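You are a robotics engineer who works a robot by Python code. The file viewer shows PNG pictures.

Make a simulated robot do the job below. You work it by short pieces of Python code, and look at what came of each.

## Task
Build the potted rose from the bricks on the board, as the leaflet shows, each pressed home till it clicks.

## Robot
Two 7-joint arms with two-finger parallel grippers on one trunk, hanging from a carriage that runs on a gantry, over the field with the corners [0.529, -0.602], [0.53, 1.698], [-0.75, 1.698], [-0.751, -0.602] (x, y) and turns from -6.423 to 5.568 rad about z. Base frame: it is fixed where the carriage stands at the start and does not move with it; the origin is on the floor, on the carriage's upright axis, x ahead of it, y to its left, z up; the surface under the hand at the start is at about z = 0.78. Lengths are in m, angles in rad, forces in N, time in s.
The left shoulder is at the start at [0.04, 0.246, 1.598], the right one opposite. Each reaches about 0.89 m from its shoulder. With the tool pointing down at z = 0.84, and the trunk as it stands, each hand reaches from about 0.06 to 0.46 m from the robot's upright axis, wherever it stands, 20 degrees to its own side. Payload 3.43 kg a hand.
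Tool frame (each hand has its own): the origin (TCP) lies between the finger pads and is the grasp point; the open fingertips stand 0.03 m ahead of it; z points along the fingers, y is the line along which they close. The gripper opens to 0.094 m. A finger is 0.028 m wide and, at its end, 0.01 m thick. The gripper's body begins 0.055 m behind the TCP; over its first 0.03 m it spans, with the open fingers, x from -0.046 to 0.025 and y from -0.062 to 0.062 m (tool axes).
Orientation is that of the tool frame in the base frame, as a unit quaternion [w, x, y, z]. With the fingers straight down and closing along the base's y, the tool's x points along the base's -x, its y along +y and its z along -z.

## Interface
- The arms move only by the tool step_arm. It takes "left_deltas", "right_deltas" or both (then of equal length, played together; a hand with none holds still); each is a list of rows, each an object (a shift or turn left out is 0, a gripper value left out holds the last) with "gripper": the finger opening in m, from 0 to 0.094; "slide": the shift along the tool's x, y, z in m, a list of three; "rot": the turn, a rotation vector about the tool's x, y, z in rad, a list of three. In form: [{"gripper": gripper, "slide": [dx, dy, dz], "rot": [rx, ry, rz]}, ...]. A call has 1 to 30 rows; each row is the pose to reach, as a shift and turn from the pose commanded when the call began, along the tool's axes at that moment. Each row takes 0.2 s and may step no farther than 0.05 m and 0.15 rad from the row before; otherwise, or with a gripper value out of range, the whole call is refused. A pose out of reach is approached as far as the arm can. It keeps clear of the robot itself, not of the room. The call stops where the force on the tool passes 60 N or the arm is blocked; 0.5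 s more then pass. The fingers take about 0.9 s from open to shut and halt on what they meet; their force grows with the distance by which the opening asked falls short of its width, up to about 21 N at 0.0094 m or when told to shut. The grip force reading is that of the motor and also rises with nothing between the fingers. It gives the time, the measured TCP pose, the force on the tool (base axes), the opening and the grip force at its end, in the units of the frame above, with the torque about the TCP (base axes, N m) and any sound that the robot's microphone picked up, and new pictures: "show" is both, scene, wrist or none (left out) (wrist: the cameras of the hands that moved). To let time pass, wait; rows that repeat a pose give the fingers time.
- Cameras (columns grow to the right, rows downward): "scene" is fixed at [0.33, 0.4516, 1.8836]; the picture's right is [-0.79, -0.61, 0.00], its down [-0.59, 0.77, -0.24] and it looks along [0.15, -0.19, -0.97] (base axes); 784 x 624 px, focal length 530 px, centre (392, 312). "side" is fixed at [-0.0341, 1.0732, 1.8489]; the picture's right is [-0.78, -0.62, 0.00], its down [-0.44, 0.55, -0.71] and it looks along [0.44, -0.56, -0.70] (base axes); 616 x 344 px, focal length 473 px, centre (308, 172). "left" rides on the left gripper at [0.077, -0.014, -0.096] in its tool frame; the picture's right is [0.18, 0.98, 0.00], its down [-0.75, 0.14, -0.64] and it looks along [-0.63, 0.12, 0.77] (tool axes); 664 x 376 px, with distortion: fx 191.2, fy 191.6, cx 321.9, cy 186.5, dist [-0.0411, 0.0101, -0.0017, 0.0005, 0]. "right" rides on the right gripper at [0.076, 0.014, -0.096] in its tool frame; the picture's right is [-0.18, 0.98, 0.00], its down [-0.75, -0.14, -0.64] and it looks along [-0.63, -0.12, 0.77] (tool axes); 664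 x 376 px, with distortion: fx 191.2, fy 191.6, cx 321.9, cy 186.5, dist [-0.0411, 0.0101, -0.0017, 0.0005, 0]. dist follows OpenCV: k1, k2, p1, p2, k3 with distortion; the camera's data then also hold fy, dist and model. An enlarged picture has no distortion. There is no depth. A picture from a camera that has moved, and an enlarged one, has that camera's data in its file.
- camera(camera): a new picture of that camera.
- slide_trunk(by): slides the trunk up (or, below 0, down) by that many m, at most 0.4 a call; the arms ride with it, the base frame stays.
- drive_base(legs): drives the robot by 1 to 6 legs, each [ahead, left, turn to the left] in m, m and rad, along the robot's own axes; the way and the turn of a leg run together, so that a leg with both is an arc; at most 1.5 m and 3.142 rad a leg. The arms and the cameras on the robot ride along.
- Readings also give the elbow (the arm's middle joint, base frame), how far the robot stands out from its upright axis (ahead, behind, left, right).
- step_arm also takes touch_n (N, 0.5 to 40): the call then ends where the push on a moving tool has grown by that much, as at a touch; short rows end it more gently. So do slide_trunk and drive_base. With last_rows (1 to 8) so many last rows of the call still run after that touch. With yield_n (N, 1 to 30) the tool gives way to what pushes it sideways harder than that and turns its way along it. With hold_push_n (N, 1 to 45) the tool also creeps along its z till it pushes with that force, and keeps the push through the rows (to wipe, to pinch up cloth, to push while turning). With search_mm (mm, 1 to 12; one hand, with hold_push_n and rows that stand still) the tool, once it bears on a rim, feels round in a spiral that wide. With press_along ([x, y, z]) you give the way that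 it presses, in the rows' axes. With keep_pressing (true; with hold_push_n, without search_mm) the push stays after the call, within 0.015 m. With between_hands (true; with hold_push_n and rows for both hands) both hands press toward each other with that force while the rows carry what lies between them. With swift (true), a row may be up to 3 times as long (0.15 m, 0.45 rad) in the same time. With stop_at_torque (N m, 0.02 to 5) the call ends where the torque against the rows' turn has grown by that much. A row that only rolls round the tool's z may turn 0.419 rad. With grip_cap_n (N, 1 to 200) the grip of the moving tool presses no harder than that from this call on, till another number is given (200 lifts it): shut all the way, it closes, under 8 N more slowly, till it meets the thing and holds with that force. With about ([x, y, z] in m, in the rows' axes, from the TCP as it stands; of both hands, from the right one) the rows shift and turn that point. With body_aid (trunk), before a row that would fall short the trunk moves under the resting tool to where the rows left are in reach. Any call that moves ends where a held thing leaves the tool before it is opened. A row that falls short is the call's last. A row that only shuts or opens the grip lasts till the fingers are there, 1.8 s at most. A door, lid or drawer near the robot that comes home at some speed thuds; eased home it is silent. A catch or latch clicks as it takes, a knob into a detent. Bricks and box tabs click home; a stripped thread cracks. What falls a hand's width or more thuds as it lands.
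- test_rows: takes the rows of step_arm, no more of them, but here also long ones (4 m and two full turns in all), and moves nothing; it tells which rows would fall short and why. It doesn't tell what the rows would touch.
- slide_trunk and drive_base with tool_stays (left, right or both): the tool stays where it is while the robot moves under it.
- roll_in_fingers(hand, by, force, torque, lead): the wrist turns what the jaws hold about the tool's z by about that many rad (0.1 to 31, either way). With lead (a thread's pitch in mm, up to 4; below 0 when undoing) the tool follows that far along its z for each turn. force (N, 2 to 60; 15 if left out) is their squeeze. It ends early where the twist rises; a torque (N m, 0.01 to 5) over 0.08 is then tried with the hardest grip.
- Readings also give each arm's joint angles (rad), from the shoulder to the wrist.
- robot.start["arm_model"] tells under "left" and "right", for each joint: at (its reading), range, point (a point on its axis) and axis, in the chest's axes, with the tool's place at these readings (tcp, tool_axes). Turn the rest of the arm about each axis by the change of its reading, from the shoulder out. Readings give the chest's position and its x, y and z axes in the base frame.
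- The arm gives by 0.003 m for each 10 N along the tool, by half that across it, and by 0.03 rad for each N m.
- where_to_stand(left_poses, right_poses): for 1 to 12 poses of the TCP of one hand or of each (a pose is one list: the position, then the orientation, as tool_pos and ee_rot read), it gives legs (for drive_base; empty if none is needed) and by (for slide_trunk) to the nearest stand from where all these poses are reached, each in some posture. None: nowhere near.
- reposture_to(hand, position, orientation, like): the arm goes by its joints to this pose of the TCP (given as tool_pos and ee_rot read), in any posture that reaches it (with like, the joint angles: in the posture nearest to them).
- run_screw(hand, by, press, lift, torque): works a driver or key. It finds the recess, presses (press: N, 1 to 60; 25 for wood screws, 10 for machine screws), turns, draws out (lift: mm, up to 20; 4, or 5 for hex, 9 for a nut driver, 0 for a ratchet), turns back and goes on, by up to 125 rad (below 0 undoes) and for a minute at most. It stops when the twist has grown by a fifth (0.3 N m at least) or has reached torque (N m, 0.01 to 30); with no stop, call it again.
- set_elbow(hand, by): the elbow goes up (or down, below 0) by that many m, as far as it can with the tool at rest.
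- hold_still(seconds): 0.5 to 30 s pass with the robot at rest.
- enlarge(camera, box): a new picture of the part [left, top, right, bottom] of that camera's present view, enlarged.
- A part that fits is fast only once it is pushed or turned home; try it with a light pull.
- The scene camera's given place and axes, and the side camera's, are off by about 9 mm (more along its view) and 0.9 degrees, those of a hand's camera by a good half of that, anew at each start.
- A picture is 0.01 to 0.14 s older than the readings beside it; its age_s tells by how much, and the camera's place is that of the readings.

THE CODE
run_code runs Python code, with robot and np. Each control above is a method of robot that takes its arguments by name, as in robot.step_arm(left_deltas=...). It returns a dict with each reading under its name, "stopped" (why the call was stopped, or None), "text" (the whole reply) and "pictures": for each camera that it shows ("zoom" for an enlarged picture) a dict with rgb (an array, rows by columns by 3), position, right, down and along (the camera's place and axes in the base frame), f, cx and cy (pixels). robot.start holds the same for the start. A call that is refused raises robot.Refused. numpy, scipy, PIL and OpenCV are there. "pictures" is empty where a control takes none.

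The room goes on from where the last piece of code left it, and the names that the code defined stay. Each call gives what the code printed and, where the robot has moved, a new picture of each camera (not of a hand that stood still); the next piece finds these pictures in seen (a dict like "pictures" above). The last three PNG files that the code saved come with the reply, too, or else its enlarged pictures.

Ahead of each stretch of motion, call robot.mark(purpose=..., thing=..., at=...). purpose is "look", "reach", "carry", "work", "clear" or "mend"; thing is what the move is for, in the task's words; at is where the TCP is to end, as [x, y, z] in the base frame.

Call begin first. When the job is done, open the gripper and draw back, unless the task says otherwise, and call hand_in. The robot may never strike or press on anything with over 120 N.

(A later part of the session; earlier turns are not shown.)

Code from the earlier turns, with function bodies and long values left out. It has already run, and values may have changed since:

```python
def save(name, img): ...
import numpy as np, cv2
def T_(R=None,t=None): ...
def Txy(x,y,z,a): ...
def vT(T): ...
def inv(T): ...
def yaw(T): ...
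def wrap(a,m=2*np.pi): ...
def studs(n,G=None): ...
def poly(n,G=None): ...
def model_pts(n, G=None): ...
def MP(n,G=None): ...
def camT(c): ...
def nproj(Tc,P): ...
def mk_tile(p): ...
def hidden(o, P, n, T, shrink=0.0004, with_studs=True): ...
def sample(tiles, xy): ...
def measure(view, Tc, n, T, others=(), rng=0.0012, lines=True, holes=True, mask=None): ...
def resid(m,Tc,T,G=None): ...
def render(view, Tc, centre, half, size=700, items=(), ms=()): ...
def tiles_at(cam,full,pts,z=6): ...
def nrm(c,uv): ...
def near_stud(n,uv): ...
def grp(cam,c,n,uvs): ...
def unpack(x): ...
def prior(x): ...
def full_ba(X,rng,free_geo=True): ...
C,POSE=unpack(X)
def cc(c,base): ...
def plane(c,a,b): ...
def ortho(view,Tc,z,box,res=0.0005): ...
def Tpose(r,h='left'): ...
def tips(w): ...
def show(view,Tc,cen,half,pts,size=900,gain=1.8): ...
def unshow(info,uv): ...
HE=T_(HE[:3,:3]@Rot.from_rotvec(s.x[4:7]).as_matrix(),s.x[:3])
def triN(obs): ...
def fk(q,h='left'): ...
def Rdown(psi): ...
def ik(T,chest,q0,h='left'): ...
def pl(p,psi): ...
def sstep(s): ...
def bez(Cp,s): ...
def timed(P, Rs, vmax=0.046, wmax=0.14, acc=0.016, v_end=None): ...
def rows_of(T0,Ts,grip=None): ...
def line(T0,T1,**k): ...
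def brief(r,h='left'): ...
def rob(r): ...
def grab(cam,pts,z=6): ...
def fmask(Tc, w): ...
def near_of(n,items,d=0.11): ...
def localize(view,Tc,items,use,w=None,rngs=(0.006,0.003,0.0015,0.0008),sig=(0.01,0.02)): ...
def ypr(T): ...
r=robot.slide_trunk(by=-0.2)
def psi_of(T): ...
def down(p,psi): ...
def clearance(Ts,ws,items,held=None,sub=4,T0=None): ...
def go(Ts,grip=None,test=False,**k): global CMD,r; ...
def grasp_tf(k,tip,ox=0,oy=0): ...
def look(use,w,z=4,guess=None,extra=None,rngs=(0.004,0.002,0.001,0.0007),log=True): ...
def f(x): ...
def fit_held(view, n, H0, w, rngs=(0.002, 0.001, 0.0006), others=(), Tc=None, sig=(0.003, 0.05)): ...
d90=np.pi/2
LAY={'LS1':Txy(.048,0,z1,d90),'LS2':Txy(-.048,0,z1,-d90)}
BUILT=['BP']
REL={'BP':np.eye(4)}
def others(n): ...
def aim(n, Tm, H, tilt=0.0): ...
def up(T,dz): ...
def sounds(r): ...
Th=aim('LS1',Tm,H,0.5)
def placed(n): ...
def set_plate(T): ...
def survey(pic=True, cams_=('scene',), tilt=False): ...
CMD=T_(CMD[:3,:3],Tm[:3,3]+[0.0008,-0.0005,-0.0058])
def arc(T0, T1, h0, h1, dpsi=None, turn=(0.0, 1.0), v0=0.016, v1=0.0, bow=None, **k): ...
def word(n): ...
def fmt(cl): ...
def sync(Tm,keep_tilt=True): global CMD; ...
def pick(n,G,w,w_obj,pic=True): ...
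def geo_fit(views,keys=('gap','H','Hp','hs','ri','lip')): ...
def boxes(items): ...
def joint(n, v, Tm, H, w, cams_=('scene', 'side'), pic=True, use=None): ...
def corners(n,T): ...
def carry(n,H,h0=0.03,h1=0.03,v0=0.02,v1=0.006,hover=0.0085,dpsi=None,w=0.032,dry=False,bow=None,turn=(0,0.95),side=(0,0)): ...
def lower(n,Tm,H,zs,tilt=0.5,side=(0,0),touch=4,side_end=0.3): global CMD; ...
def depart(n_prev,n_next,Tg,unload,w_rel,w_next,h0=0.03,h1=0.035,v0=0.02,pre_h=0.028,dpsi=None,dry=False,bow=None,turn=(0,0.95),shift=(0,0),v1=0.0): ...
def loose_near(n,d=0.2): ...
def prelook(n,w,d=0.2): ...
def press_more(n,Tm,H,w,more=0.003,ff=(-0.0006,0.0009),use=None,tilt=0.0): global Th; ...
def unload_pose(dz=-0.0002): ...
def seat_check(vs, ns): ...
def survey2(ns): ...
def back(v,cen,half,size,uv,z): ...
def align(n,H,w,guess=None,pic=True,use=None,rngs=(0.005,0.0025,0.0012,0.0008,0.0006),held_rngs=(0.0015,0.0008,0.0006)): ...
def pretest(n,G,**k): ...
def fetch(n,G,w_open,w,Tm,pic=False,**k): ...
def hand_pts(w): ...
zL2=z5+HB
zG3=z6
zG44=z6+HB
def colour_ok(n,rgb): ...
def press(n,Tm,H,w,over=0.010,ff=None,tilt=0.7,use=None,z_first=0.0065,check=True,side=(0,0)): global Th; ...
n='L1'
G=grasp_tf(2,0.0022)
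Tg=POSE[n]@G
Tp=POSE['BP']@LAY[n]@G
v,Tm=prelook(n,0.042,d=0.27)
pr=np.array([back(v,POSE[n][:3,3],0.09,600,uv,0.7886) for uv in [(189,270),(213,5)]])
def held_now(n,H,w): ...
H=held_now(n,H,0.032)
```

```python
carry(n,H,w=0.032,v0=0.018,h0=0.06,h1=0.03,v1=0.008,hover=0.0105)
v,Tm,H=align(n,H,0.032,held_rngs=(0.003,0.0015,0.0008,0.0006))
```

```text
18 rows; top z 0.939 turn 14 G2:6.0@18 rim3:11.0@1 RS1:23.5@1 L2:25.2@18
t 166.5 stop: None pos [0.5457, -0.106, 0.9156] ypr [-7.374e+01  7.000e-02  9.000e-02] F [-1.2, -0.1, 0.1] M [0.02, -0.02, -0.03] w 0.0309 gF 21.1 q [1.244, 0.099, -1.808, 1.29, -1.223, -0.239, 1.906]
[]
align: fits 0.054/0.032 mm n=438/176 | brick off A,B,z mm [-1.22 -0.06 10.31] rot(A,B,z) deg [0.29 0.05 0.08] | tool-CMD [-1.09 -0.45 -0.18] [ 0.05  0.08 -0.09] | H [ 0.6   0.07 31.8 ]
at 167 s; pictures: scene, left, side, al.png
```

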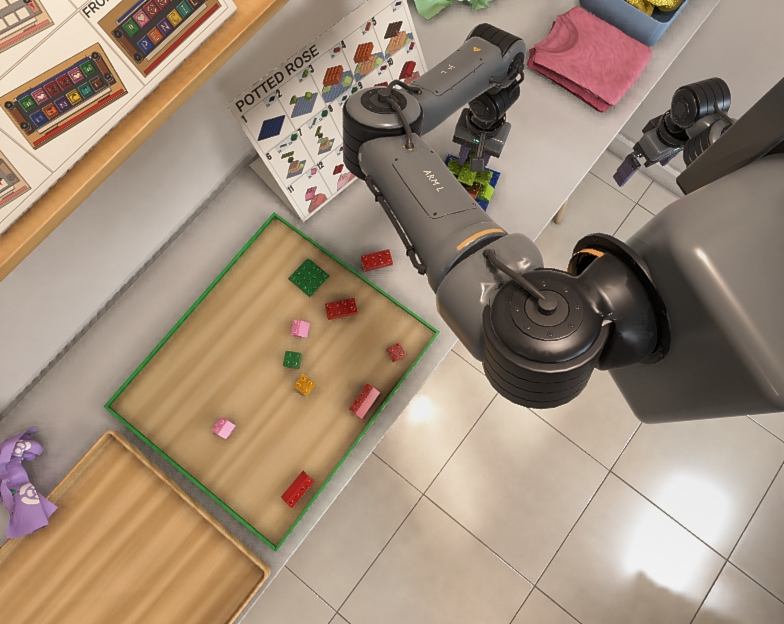

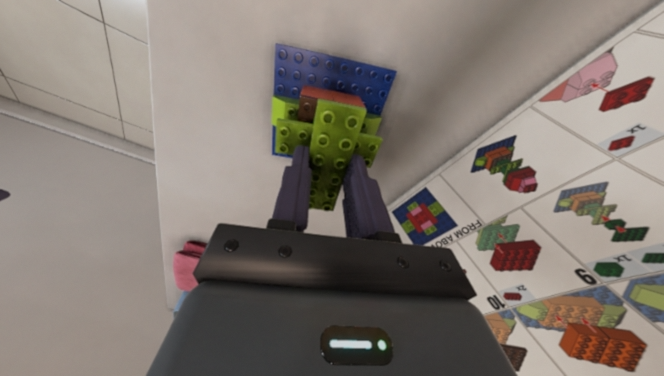

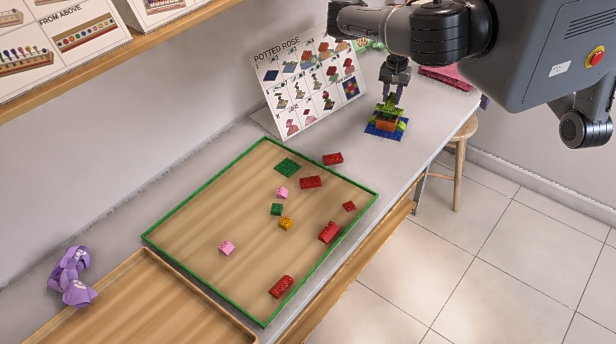

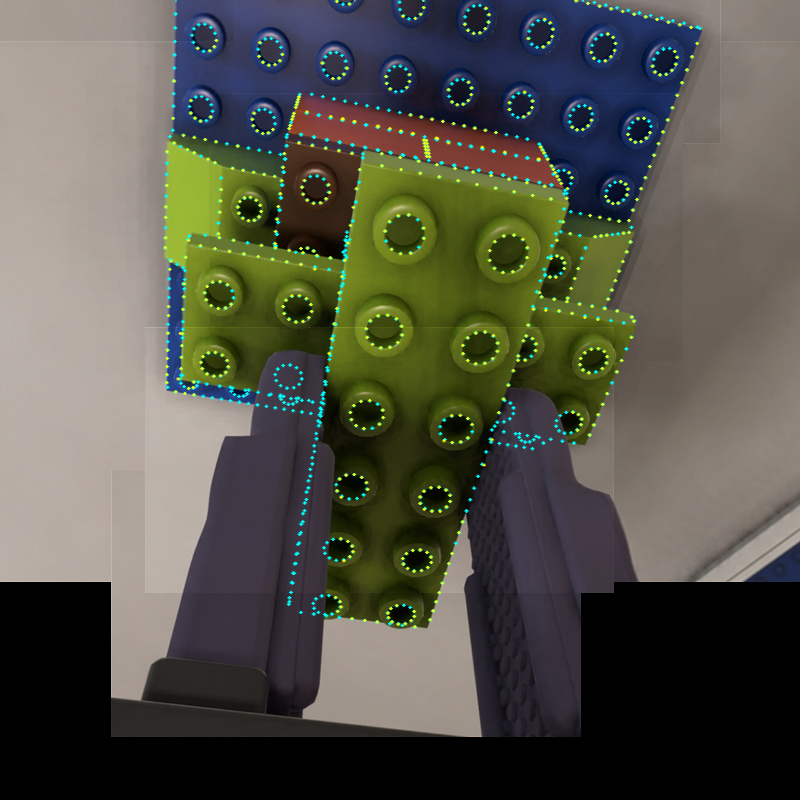

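```python
v,Tm,H=press(n,Tm,H,0.032,over=0.009,tilt=0.5)
```

```text
t 168.4 stop: None pos [0.5471, -0.1063, 0.9065] ypr [-73.74  -0.28   0.21] F [0.8, -0.4, 18.2] M [0.0, -0.01, -0.04] w 0.0311 gF 20.6 q [1.225, 0.098, -1.817, 1.272, -1.201, -0.251, 1.888]
['heard: click'] mean F [0.7, -0.2, 17.77]
align: fits 0.046/0.036 mm n=421/185 | brick off A,B,z mm [-0.03  0.13  0.12] rot(A,B,z) deg [-0.08  0.05 -0.07] | tool-CMD [ 0.85 -3.41  8.28] [-0.02 -0.11  0.04] | H [ 0.61  0.05 31.13]
at 168 s; pictures: scene, left, side, al.png
```

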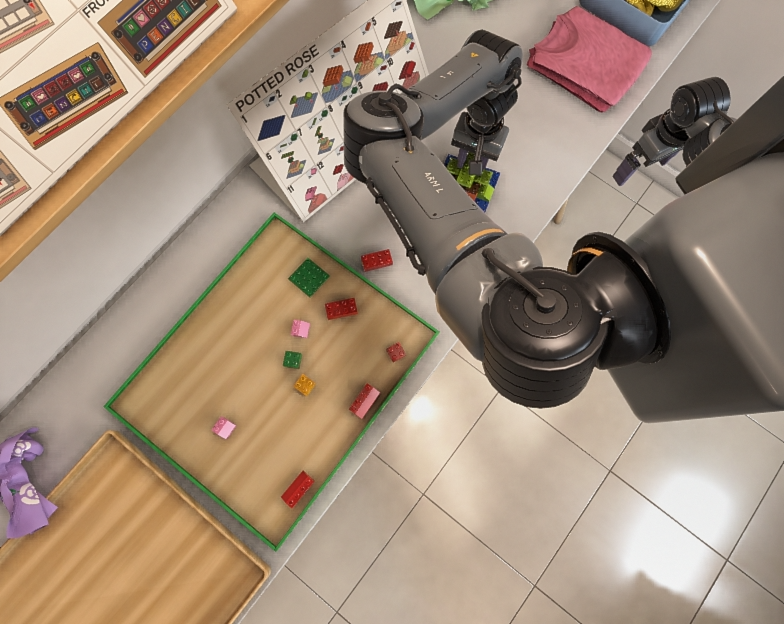

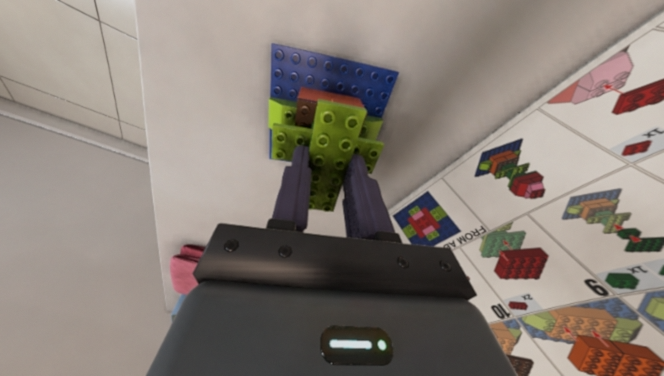

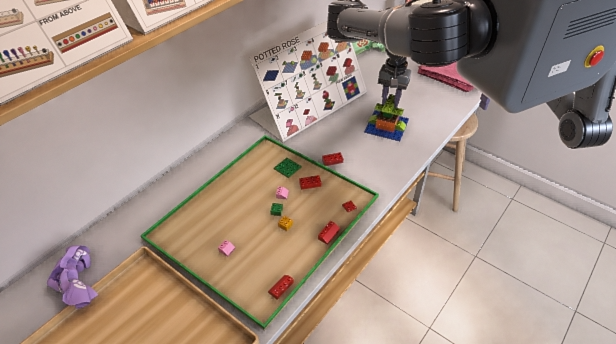

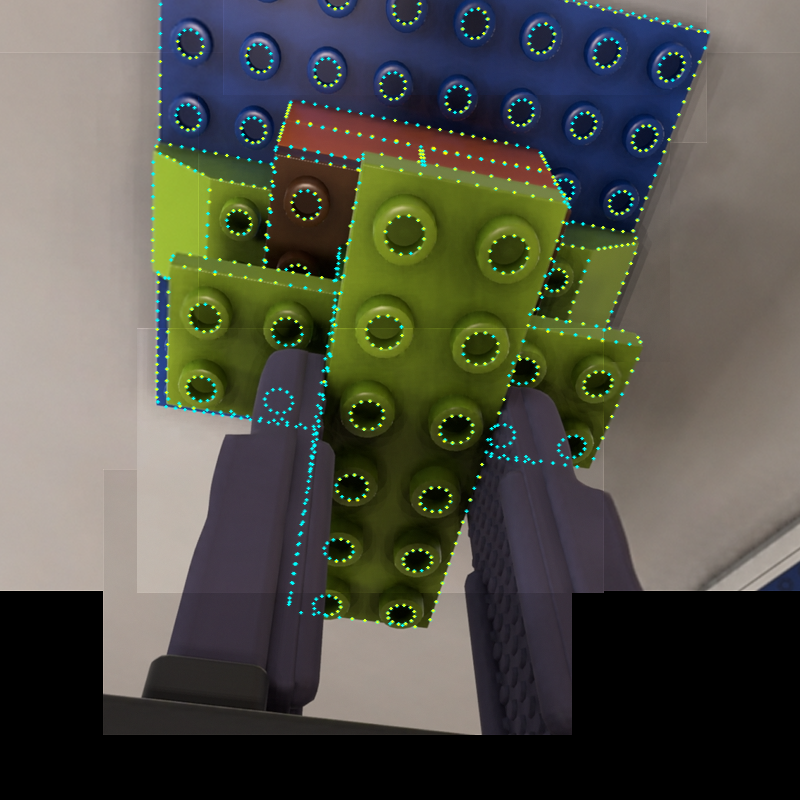

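```python
placed('L1')
LAY['G1']=Txy(0,0,zG3,np.pi)
n='G1'; G=grasp_tf(1,0.007); Tg=POSE[n]@G; Tp=POSE['BP']@LAY[n]@G; print(ypr(Tg),ypr(Tp),fmt(clearance([Tp],[0.032],others(n),T0=up(Tp,0.03))))
depart('L1',n,Tg,unload_pose(-0.0006),0.044,0.044,pre_h=0.030,h1=0.06,v0=0.018,h0=0.022)
survey2(['L1'])
v,Tm=prelook(n,0.044,d=0.27)
```

```text
[-60.48463035   0.           0.        ] [-73.8923212   0.          0.       ] L1:3.4@1 G2:7.9@1 L2:26.4@1 G3:33.0@1
16 rows; top z 0.935 turn 13 L1:4.9@1 G2:5.3@1 G1:14.9@16 L2:16.6@1 | at grasp Y:11.2@1 P1:36.3@1 R2:83.2@1 RS1:112.0@1
t 169.3 stop: None pos [0.5478, -0.1042, 0.9063] ypr [-73.74  -0.28   0.21] F [-0.5, -0.2, 0.2] M [0.01, 0.02, 0.0] w 0.044 gF 0.0 q [1.227, 0.098, -1.813, 1.271, -1.203, -0.25, 1.887]
[]
t 172.9 stop: None pos [0.5894, 0.4345, 0.8527] ypr [-6.083e+01 -6.000e-02 -1.000e-01] F [0.4, -0.3, 0.6] M [0.0, 0.04, 0.01] w 0.044 gF 0.1 q [1.026, 1.419, -1.967, 1.731, -0.648, -0.204, 1.173]
[] elbow [0.4729, 0.5639, 1.3466]
survey: fit 0.068 n=934; plate moved mm [-0.14  0.28] deg 0.11 now [ 0.5468 -0.1001] 16.21
  seat L1 [('scene', 213), ('side', 165)] [ 0.08 -0.06 -0.13] [-0.23 -0.09 -0.03]
look: med 0.065 mm, 6 bricks tool [0.5889 0.4381 0.8551] [-6.079e+01  2.000e-02 -2.500e-01] minus CMD mm [-1.23 -1.03 -0.54] yaw -0.31 minus read [-0.5  3.6  2.4]
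at 173 s; pictures: scene, left, side, sv.png, t.png
```

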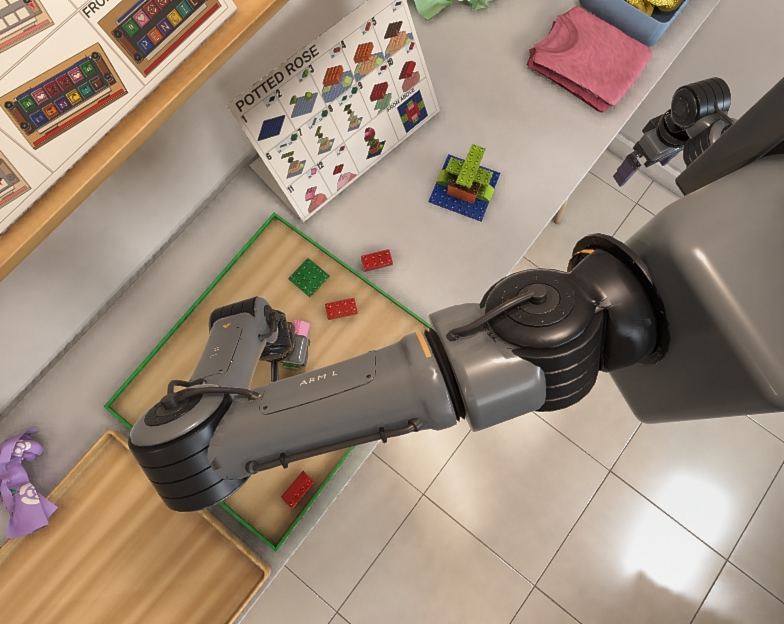

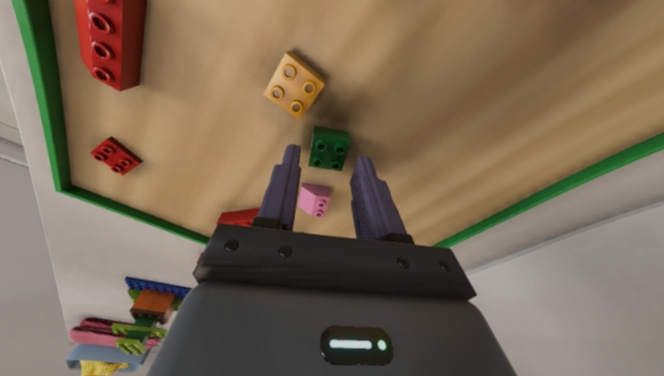

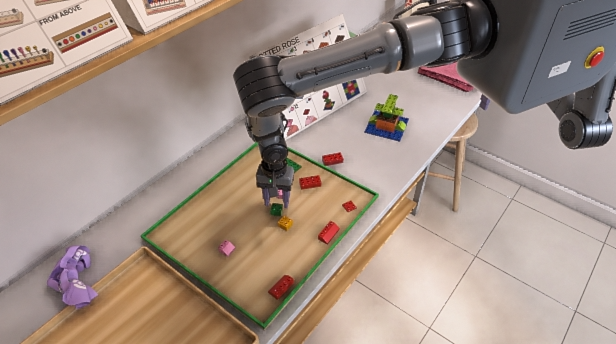

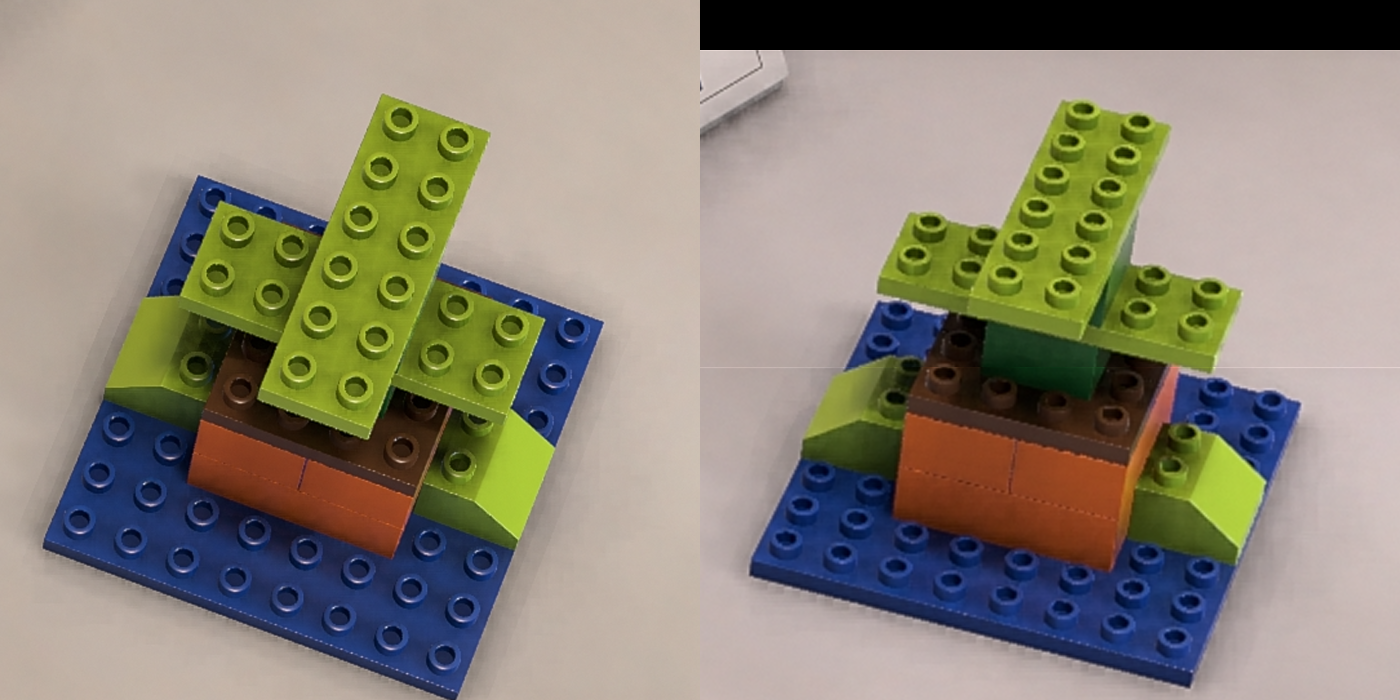

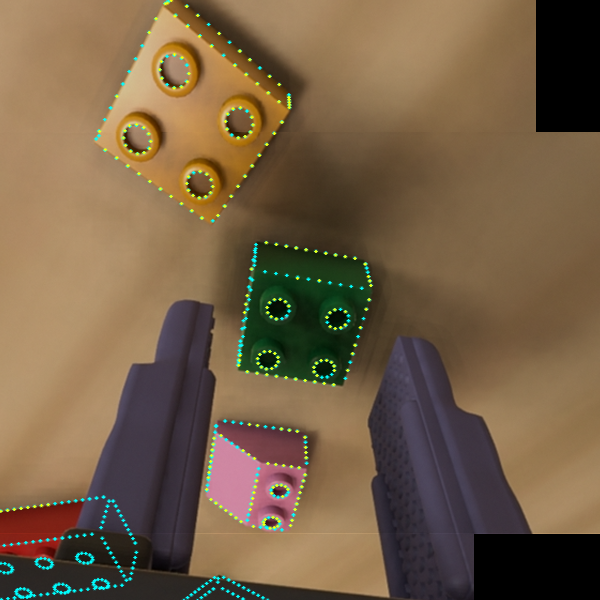

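```python
v,Tm,H=fetch(n,G,0.044,0.032,Tm,pic=False,v0=0.03,h0=0.07,h1=0.03,v1=0.008,hover=0.0095)
```

```text
down Y:11.2@4 P1:36.3@3 R2:83.2@4 RS1:111.9@4
t 175.0 stop: None pos [0.5905, 0.4343, 0.8244] ypr [-6.026e+01  4.000e-02 -1.600e-01] F [-0.6, -0.5, 0.0] M [0.01, -0.01, -0.01] w 0.0304 gF 21.1 q [1.007, 1.339, -2.033, 1.639, -0.562, -0.18, 1.187]
[] [0.08, 0.02, -0.12]
held fit 0.020 n=75 shift [0.06 0.29 0.56] deg [-0.28 -0.1   0.09]
17 rows; top z 0.950 turn -13 L1:5.0@17 Y:11.3@1 G2:11.4@17 L2:30.6@17
t 178.8 stop: None pos [0.5481, -0.1059, 0.9291] ypr [-73.58   0.     0.  ] F [0.6, 0.9, -0.1] M [-0.02, 0.01, -0.03] w 0.0304 gF 21.3 q [1.271, 0.112, -1.799, 1.319, -1.244, -0.225, 1.927]
[]
align: fits 0.052/0.062 mm n=429/74 | brick off A,B,z mm [ 1.37 -1.1  10.99] rot(A,B,z) deg [ 0.28 -0.12  0.16] | tool-CMD [ 1.93 -0.99  1.07] [ 0.06  0.1  -0.09] | H [ 0.39  0.14 37.14]
at 179 s; pictures: scene, left, side, al.png
```

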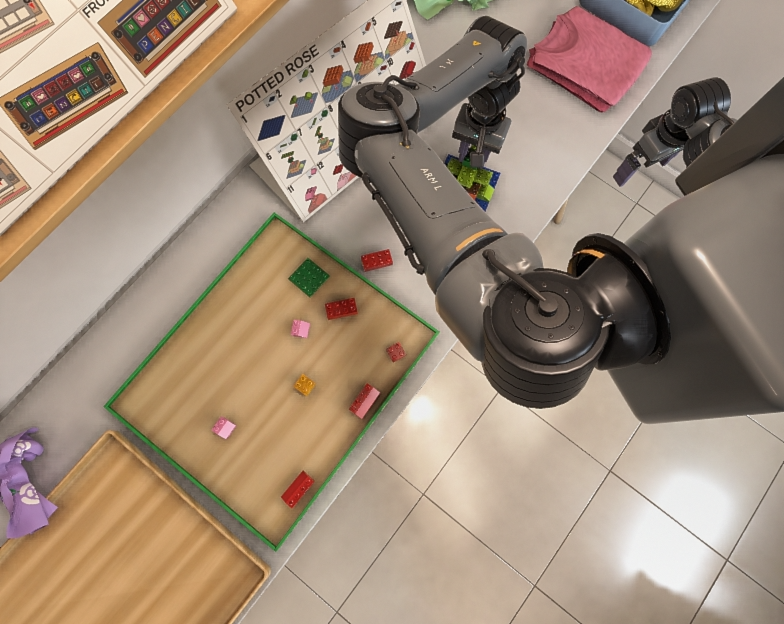

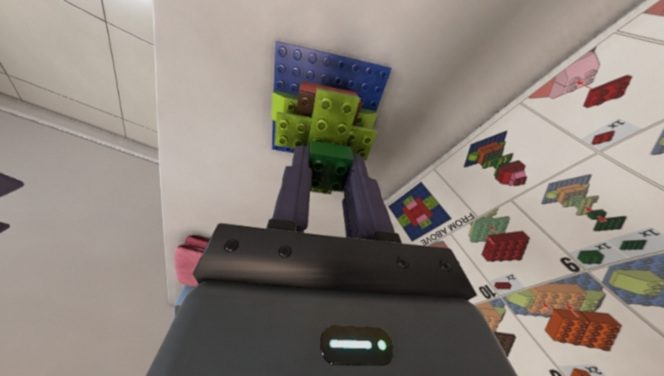

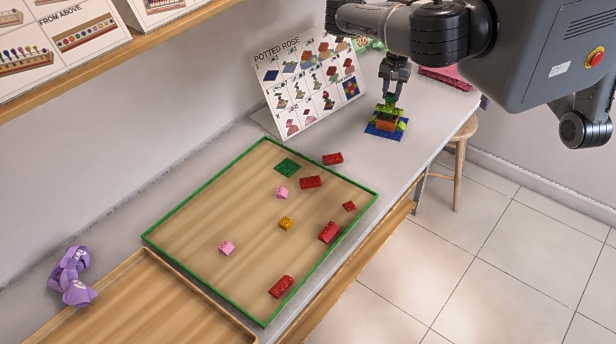

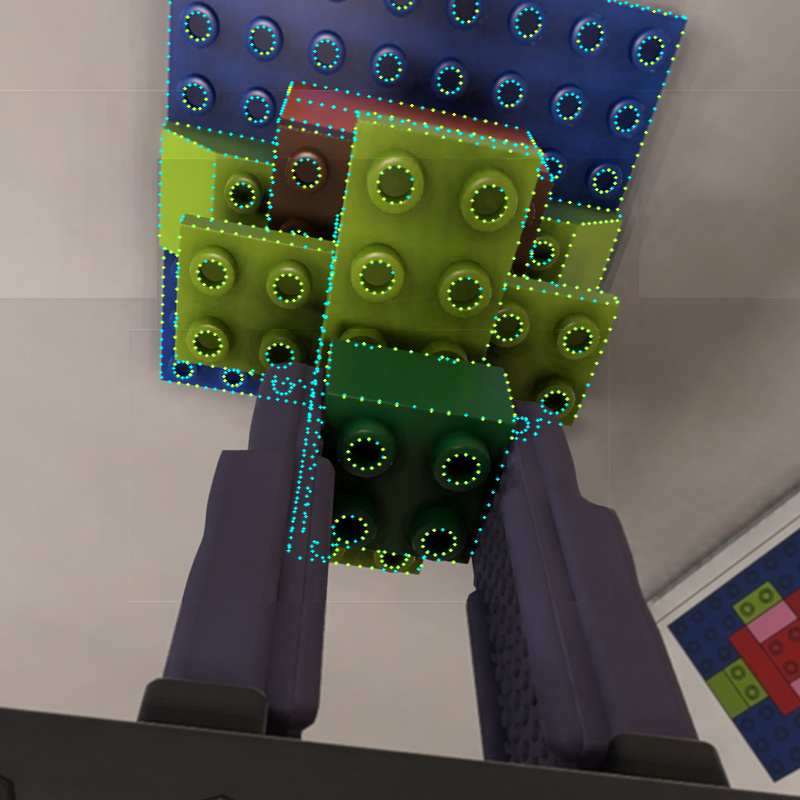

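```python
v,Tm,H=press(n,Tm,H,0.032,over=0.009,tilt=0.4)
```

```text
t 180.7 stop: None pos [0.5493, -0.1027, 0.9213] ypr [-73.9   -0.23  -0.11] F [-0.9, 2.9, 30.9] M [0.08, 0.14, -0.06] w 0.0305 gF 20.8 q [1.253, 0.115, -1.801, 1.316, -1.229, -0.236, 1.915]
[] mean F [-0.97, 2.2, 31.58]
align: fits 0.053/0.048 mm n=421/71 | brick off A,B,z mm [1.11 0.46 3.77] rot(A,B,z) deg [ 0.13  0.41 -0.17] | tool-CMD [ 5.02 -3.21 13.6 ] [ 0.02  0.02 -0.22] | H [ 0.3   0.08 36.9 ]
at 181 s; pictures: scene, left, side, al.png
```

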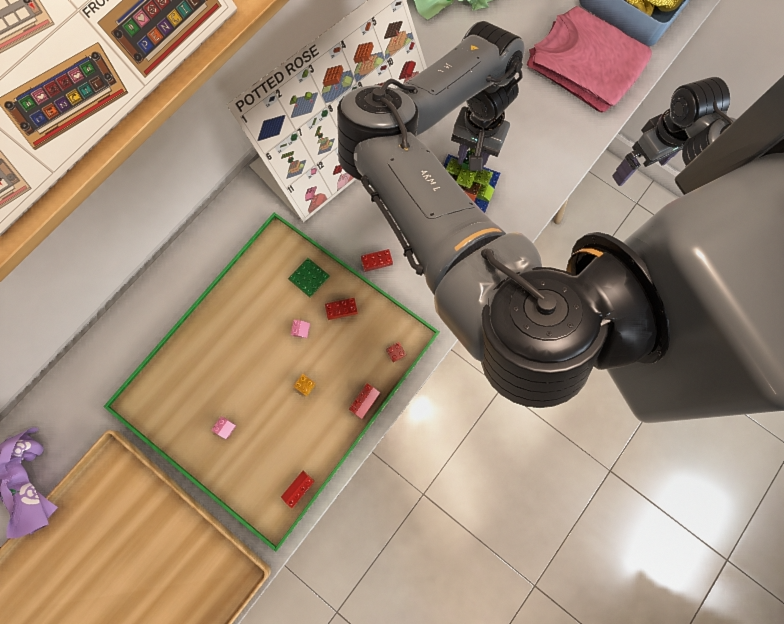

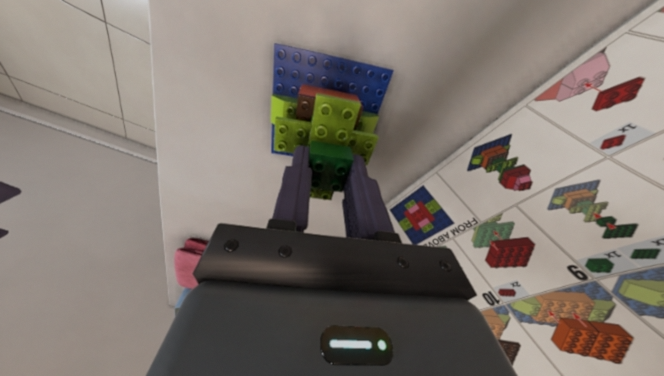

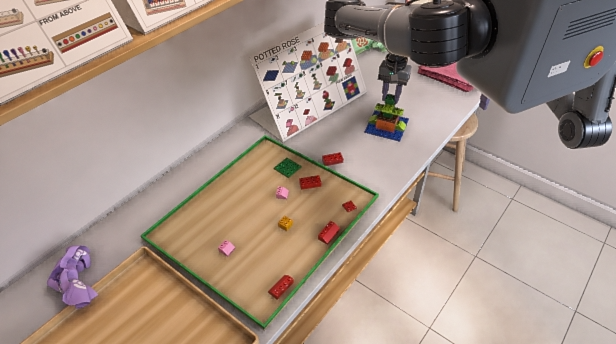

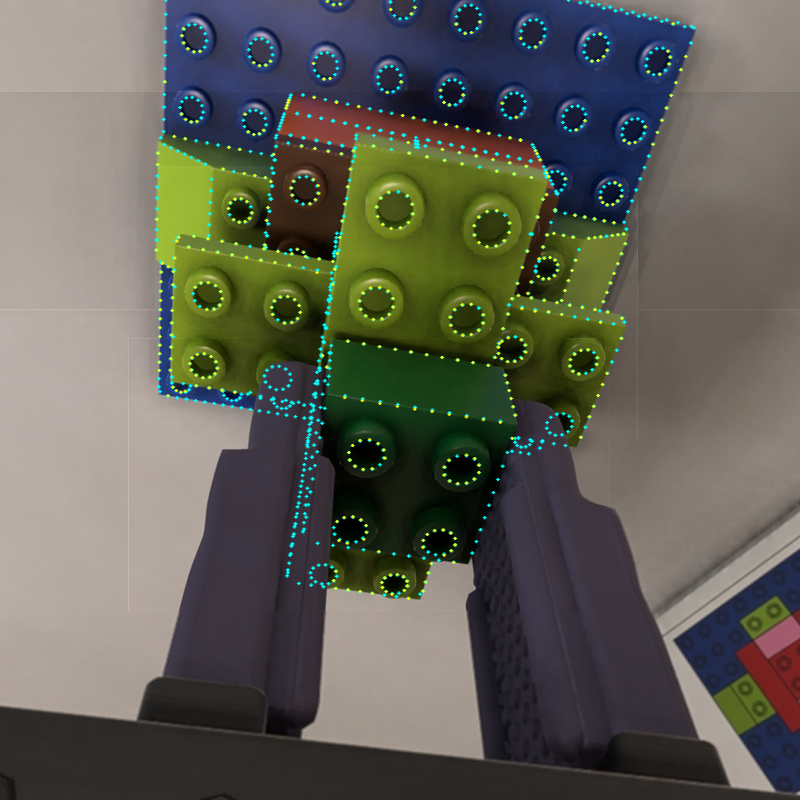

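```python
robot.mark(purpose="mend",thing=word(n),at=Th[:3,3].tolist())
sh=POSE['BP'][:3,:3]@np.array([-0.0011,-0.0003,0])
T1=up(Th,0.005); T2=T_(t=sh)@up(Th,0.006)
go([T_(t=(T1[:3,3]-CMD[:3,3])/2)@CMD,T1,T2,T2]); print(sounds(r))
v,Tm,H=align(n,H,0.032,guess=up(Tm,0.002))
```

```text
t 181.6 stop: None pos [0.5477, -0.1046, 0.9245] ypr [-73.58   0.     0.  ] F [0.4, -0.5, -0.4] M [0.02, -0.02, 0.0] w 0.0305 gF 21.2 q [1.274, 0.108, -1.819, 1.323, -1.229, -0.218, 1.936]
[]
align: fits 0.051/0.054 mm n=423/70 | brick off A,B,z mm [-0.06 -0.28  6.37] rot(A,B,z) deg [ 0.25  0.88 -0.22] | tool-CMD [ 3.36 -0.84  0.74] [ 0.14  0.26 -0.03] | H [ 0.56 -0.27 36.45]
at 182 s; pictures: scene, side, al.png
```

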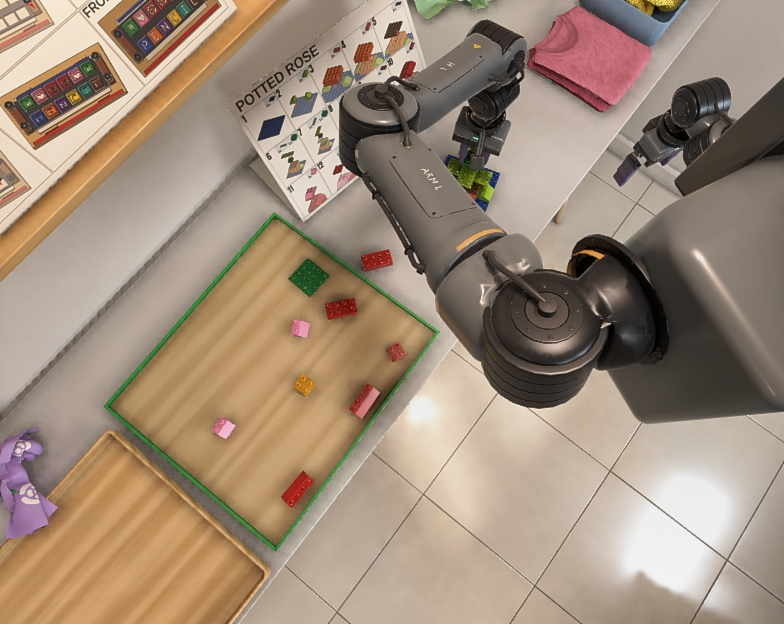

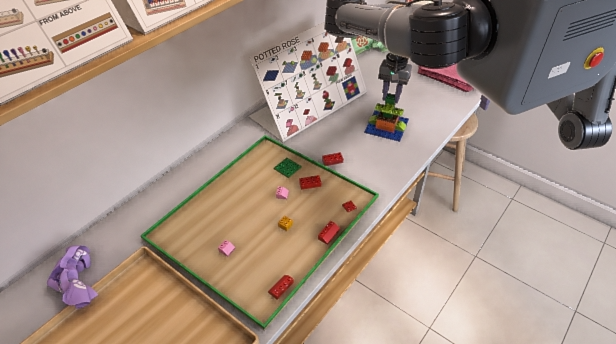

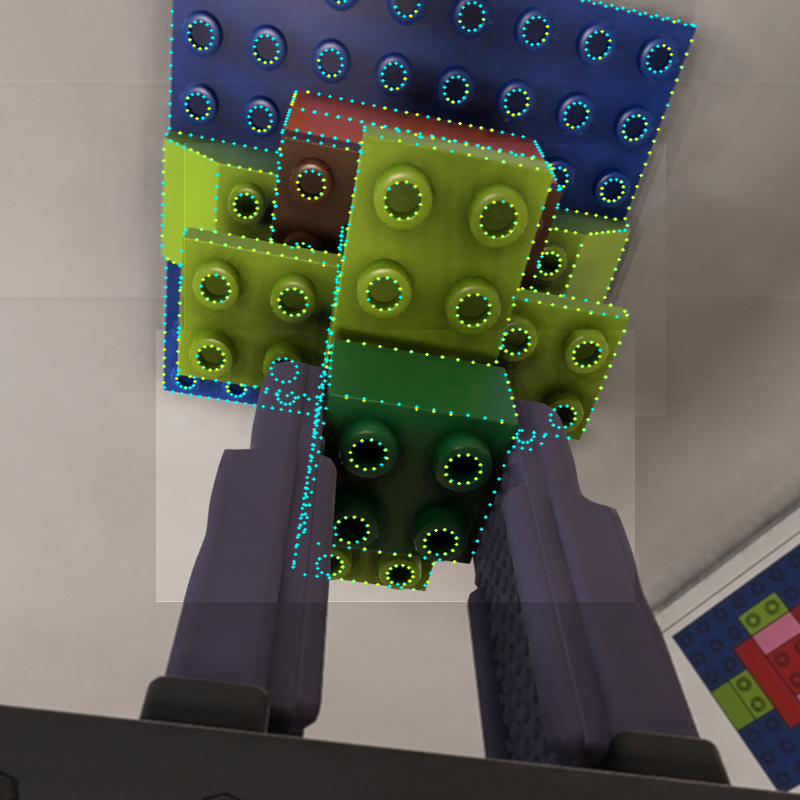

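```python
v,Tm,H=press(n,Tm,H,0.032,over=0.009,tilt=0.4)
```

```text
t 183.5 stop: None pos [0.5478, -0.1042, 0.9176] ypr [-73.58  -0.62   0.32] F [0.4, 0.2, 20.6] M [0.14, 0.04, 0.01] w 0.0305 gF 21.0 q [1.26, 0.113, -1.824, 1.325, -1.21, -0.237, 1.93]
['heard: click'] mean F [0.05, -0.32, 21.37]
align: fits 0.054/0.045 mm n=431/74 | brick off A,B,z mm [ 0.21 -0.32 -0.53] rot(A,B,z) deg [-0.28 -0.34  0.16] | tool-CMD [ 5.04 -3.65  9.9 ] [-0.05 -0.2  -0.16] | H [ 0.1   0.29 37.14]
at 184 s; pictures: scene, left, side, al.png
```

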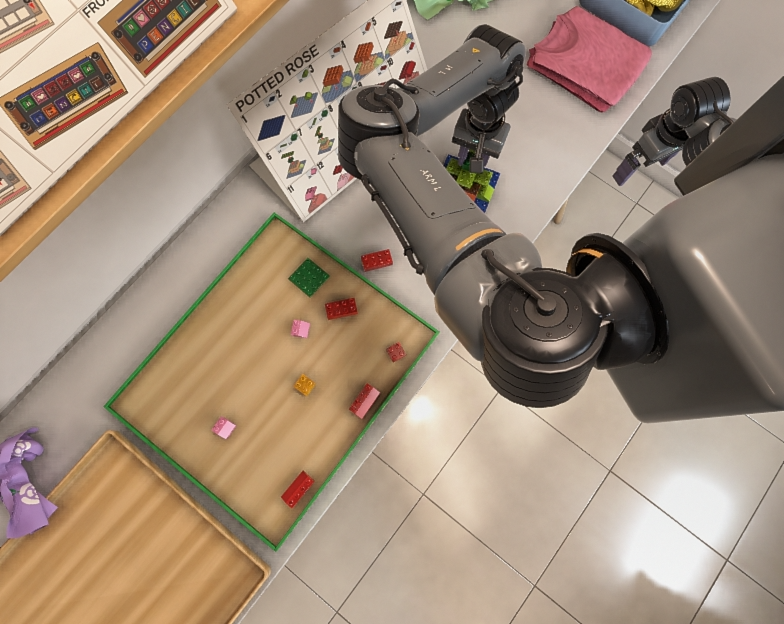

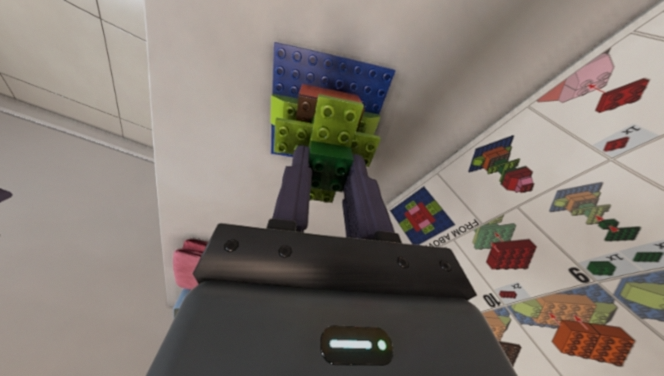

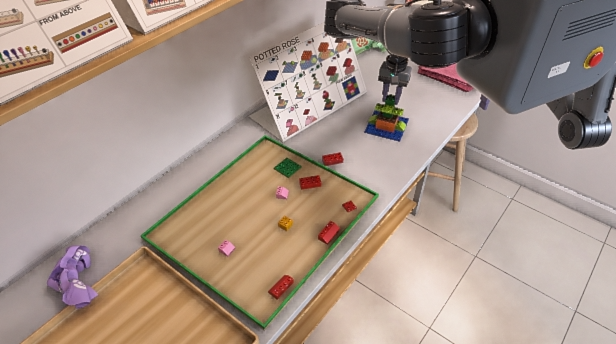

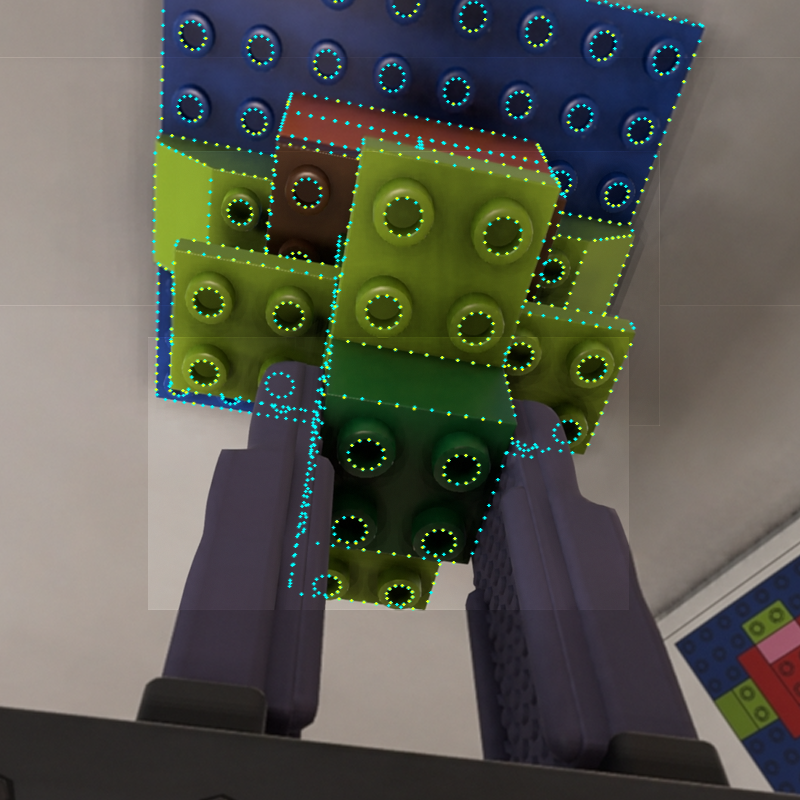

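```python
placed('G1')
LAY['G44']=Txy(0,0,zG44,np.pi)
n='G44'; G=grasp_tf(1,0.0023); Tg=POSE[n]@G; Tp=POSE['BP']@LAY[n]@G; print(ypr(Tg),ypr(Tp),fmt(clearance([Tp],[0.064],others(n),T0=up(Tp,0.03))))
depart('G1',n,Tg,unload_pose(),0.046,0.076,pre_h=0.026,h1=0.07,v0=0.024,h0=0.02)
survey2(['G1'])
v,Tm=prelook(n,0.076,d=0.27)
```

```text
[-92.01769068   0.           0.        ] [-73.78696091   0.           0.        ] G1:16.1@1 L1:24.6@1 G2:29.0@1 L2:40.9@1
13 rows; top z 0.948 turn -18 G1:4.3@1 L1:7.6@1 G2:11.2@1 G44:18.2@13 | at grasp R2:16.7@1 rim0:46.4@1 P1:61.4@1 R1:78.6@1
t 184.4 stop: None pos [0.5484, -0.1044, 0.9178] ypr [-7.349e+01 -2.000e-02  1.600e-01] F [0.4, 0.2, 2.3] M [0.04, 0.05, 0.0] w 0.0455 gF 0.0 q [1.262, 0.106, -1.82, 1.309, -1.218, -0.227, 1.923]
[]
t 187.5 stop: None pos [0.6827, 0.2793, 0.8458] ypr [-91.78   0.16  -0.16] F [0.1, 0.6, 0.3] M [0.01, -0.01, 0.02] w 0.0758 gF 0.0 q [1.216, 0.977, -2.028, 1.487, -0.808, -0.136, 0.909]
[] elbow [0.5686, 0.4481, 1.3112]
survey: fit 0.089 n=327; plate moved mm [-1.05  0.58] deg 1.67 now [ 0.5457 -0.0995] 17.88
  seat G1 [('scene', 20)] [ 0.23 -0.79 -1.09] [-0.52 -0.85  0.3 ]
look: med 0.054 mm, 3 bricks tool [0.6819 0.2847 0.8476] [-9.169e+01  7.000e-02 -2.600e-01] minus CMD mm [0.93 2.41 0.67] yaw 0.33 minus read [-0.8  5.4  1.8]
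at 187 s; pictures: scene, left, side, sv.png, t.png
```

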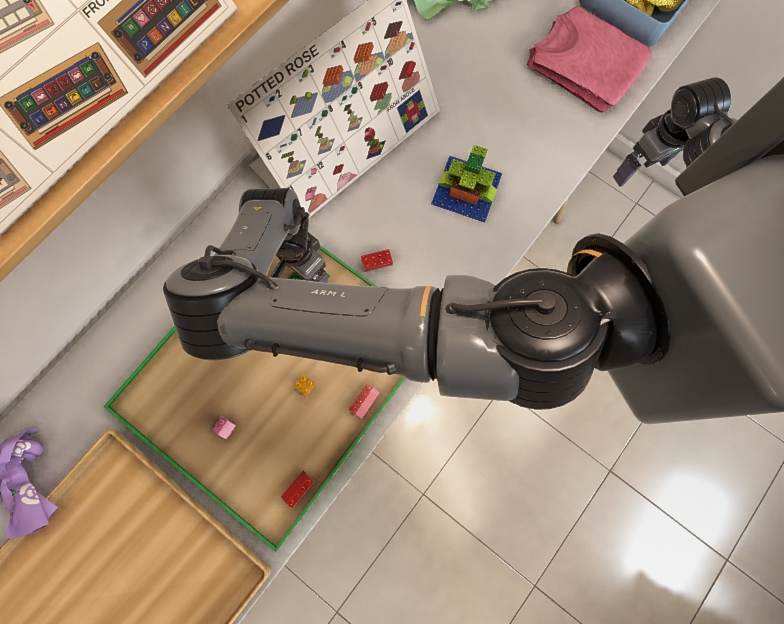

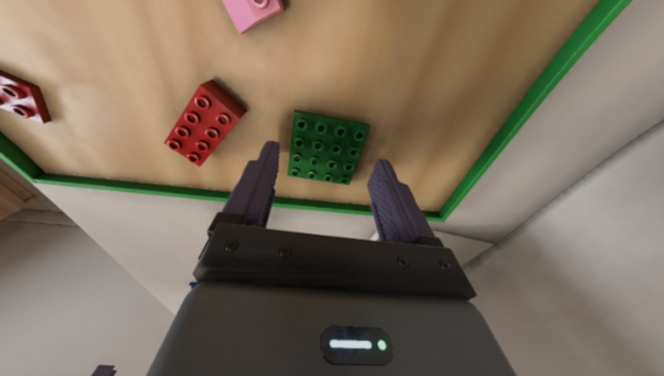

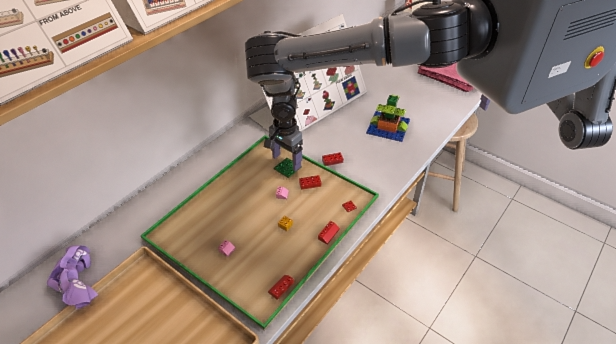

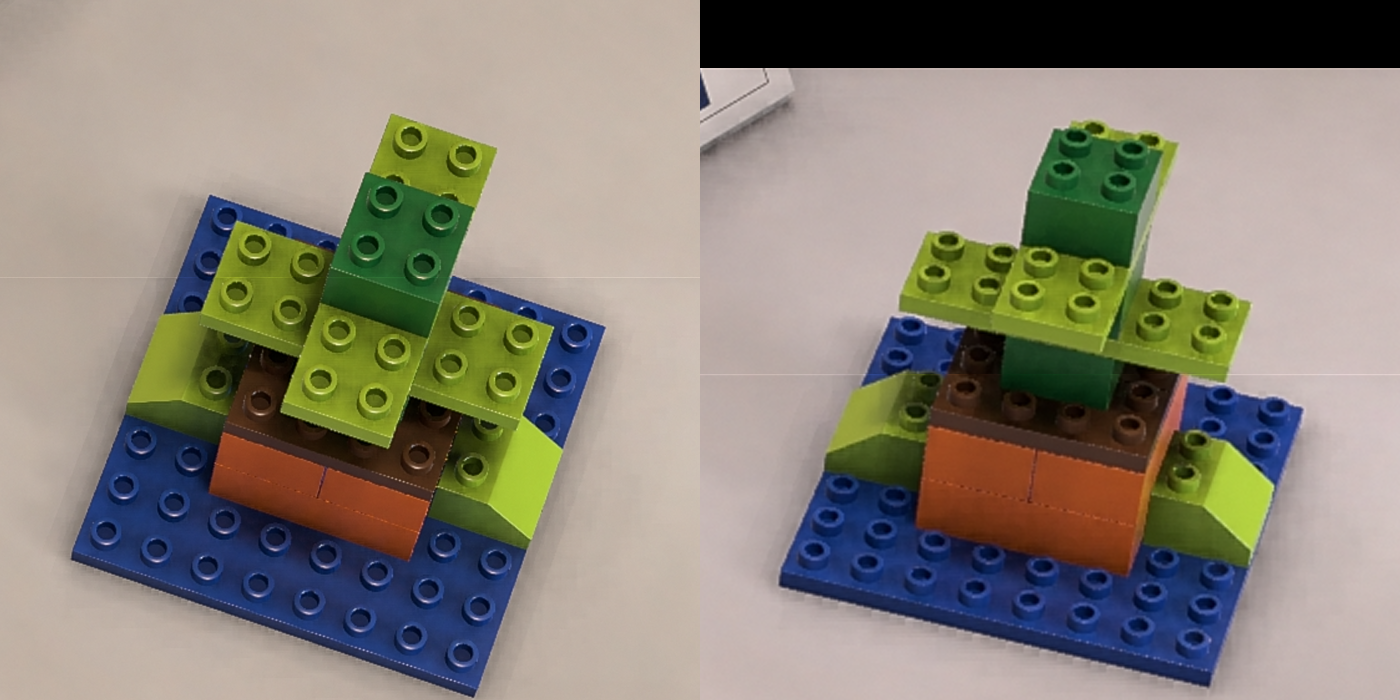

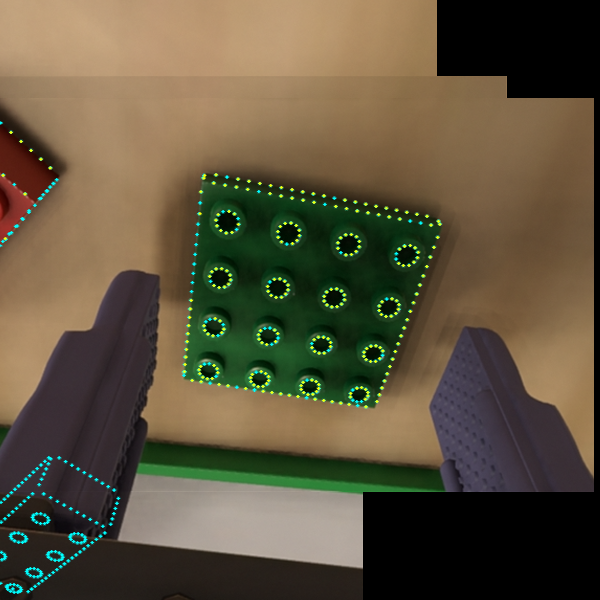

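```python
def coarse(vs,T):
    best=(0,T); use=[m for m in BUILT if m=='BP' or m[0]=='L']
    items0=[(n,T@REL[n]) for n in BUILT]
    for dx in np.arange(-0.009,0.0091,0.003):
        for dy in np.arange(-0.009,0.0091,0.003):
            T2=T@Txy(dx,dy,0,0); items=[(n,T2@REL[n]) for n in BUILT]
            m=measure(vs,C['scene'],'BP',T2,items,rng=0.0025,holes=False); sc=0 if m is None else len(m['idx'])
            if sc>best[0]: best=(sc,T2)
    return best[1]
vs_=grab('scene',np.concatenate([corners(m,POSE[m]) for m in BUILT]))
set_plate(coarse(vs_,POSE['BP'])); survey(); survey2(['G1','L1','L2'])
```

```text
survey: fit 0.076 n=972; plate moved mm [0.87 0.33] deg -0.02 now [ 0.5409 -0.101 ] 17.86
survey: fit 0.075 n=972; plate moved mm [ 0.01 -0.01] deg -0.01 now [ 0.5409 -0.101 ] 17.86
  seat G1 [('scene', 97), ('side', 72)] [ 0.3  -0.2  -0.17] [-0.32 -0.59  0.12]
  seat L1 [('scene', 131), ('side', 91)] [ 0.04 -0.08 -0.14] [-0.18  0.03 -0.  ]
  seat L2 [('scene', 150), ('side', 125)] [-0.   -0.02  0.23] [-0.79 -0.04  0.  ]
at 187 s; pictures: sv.png
```

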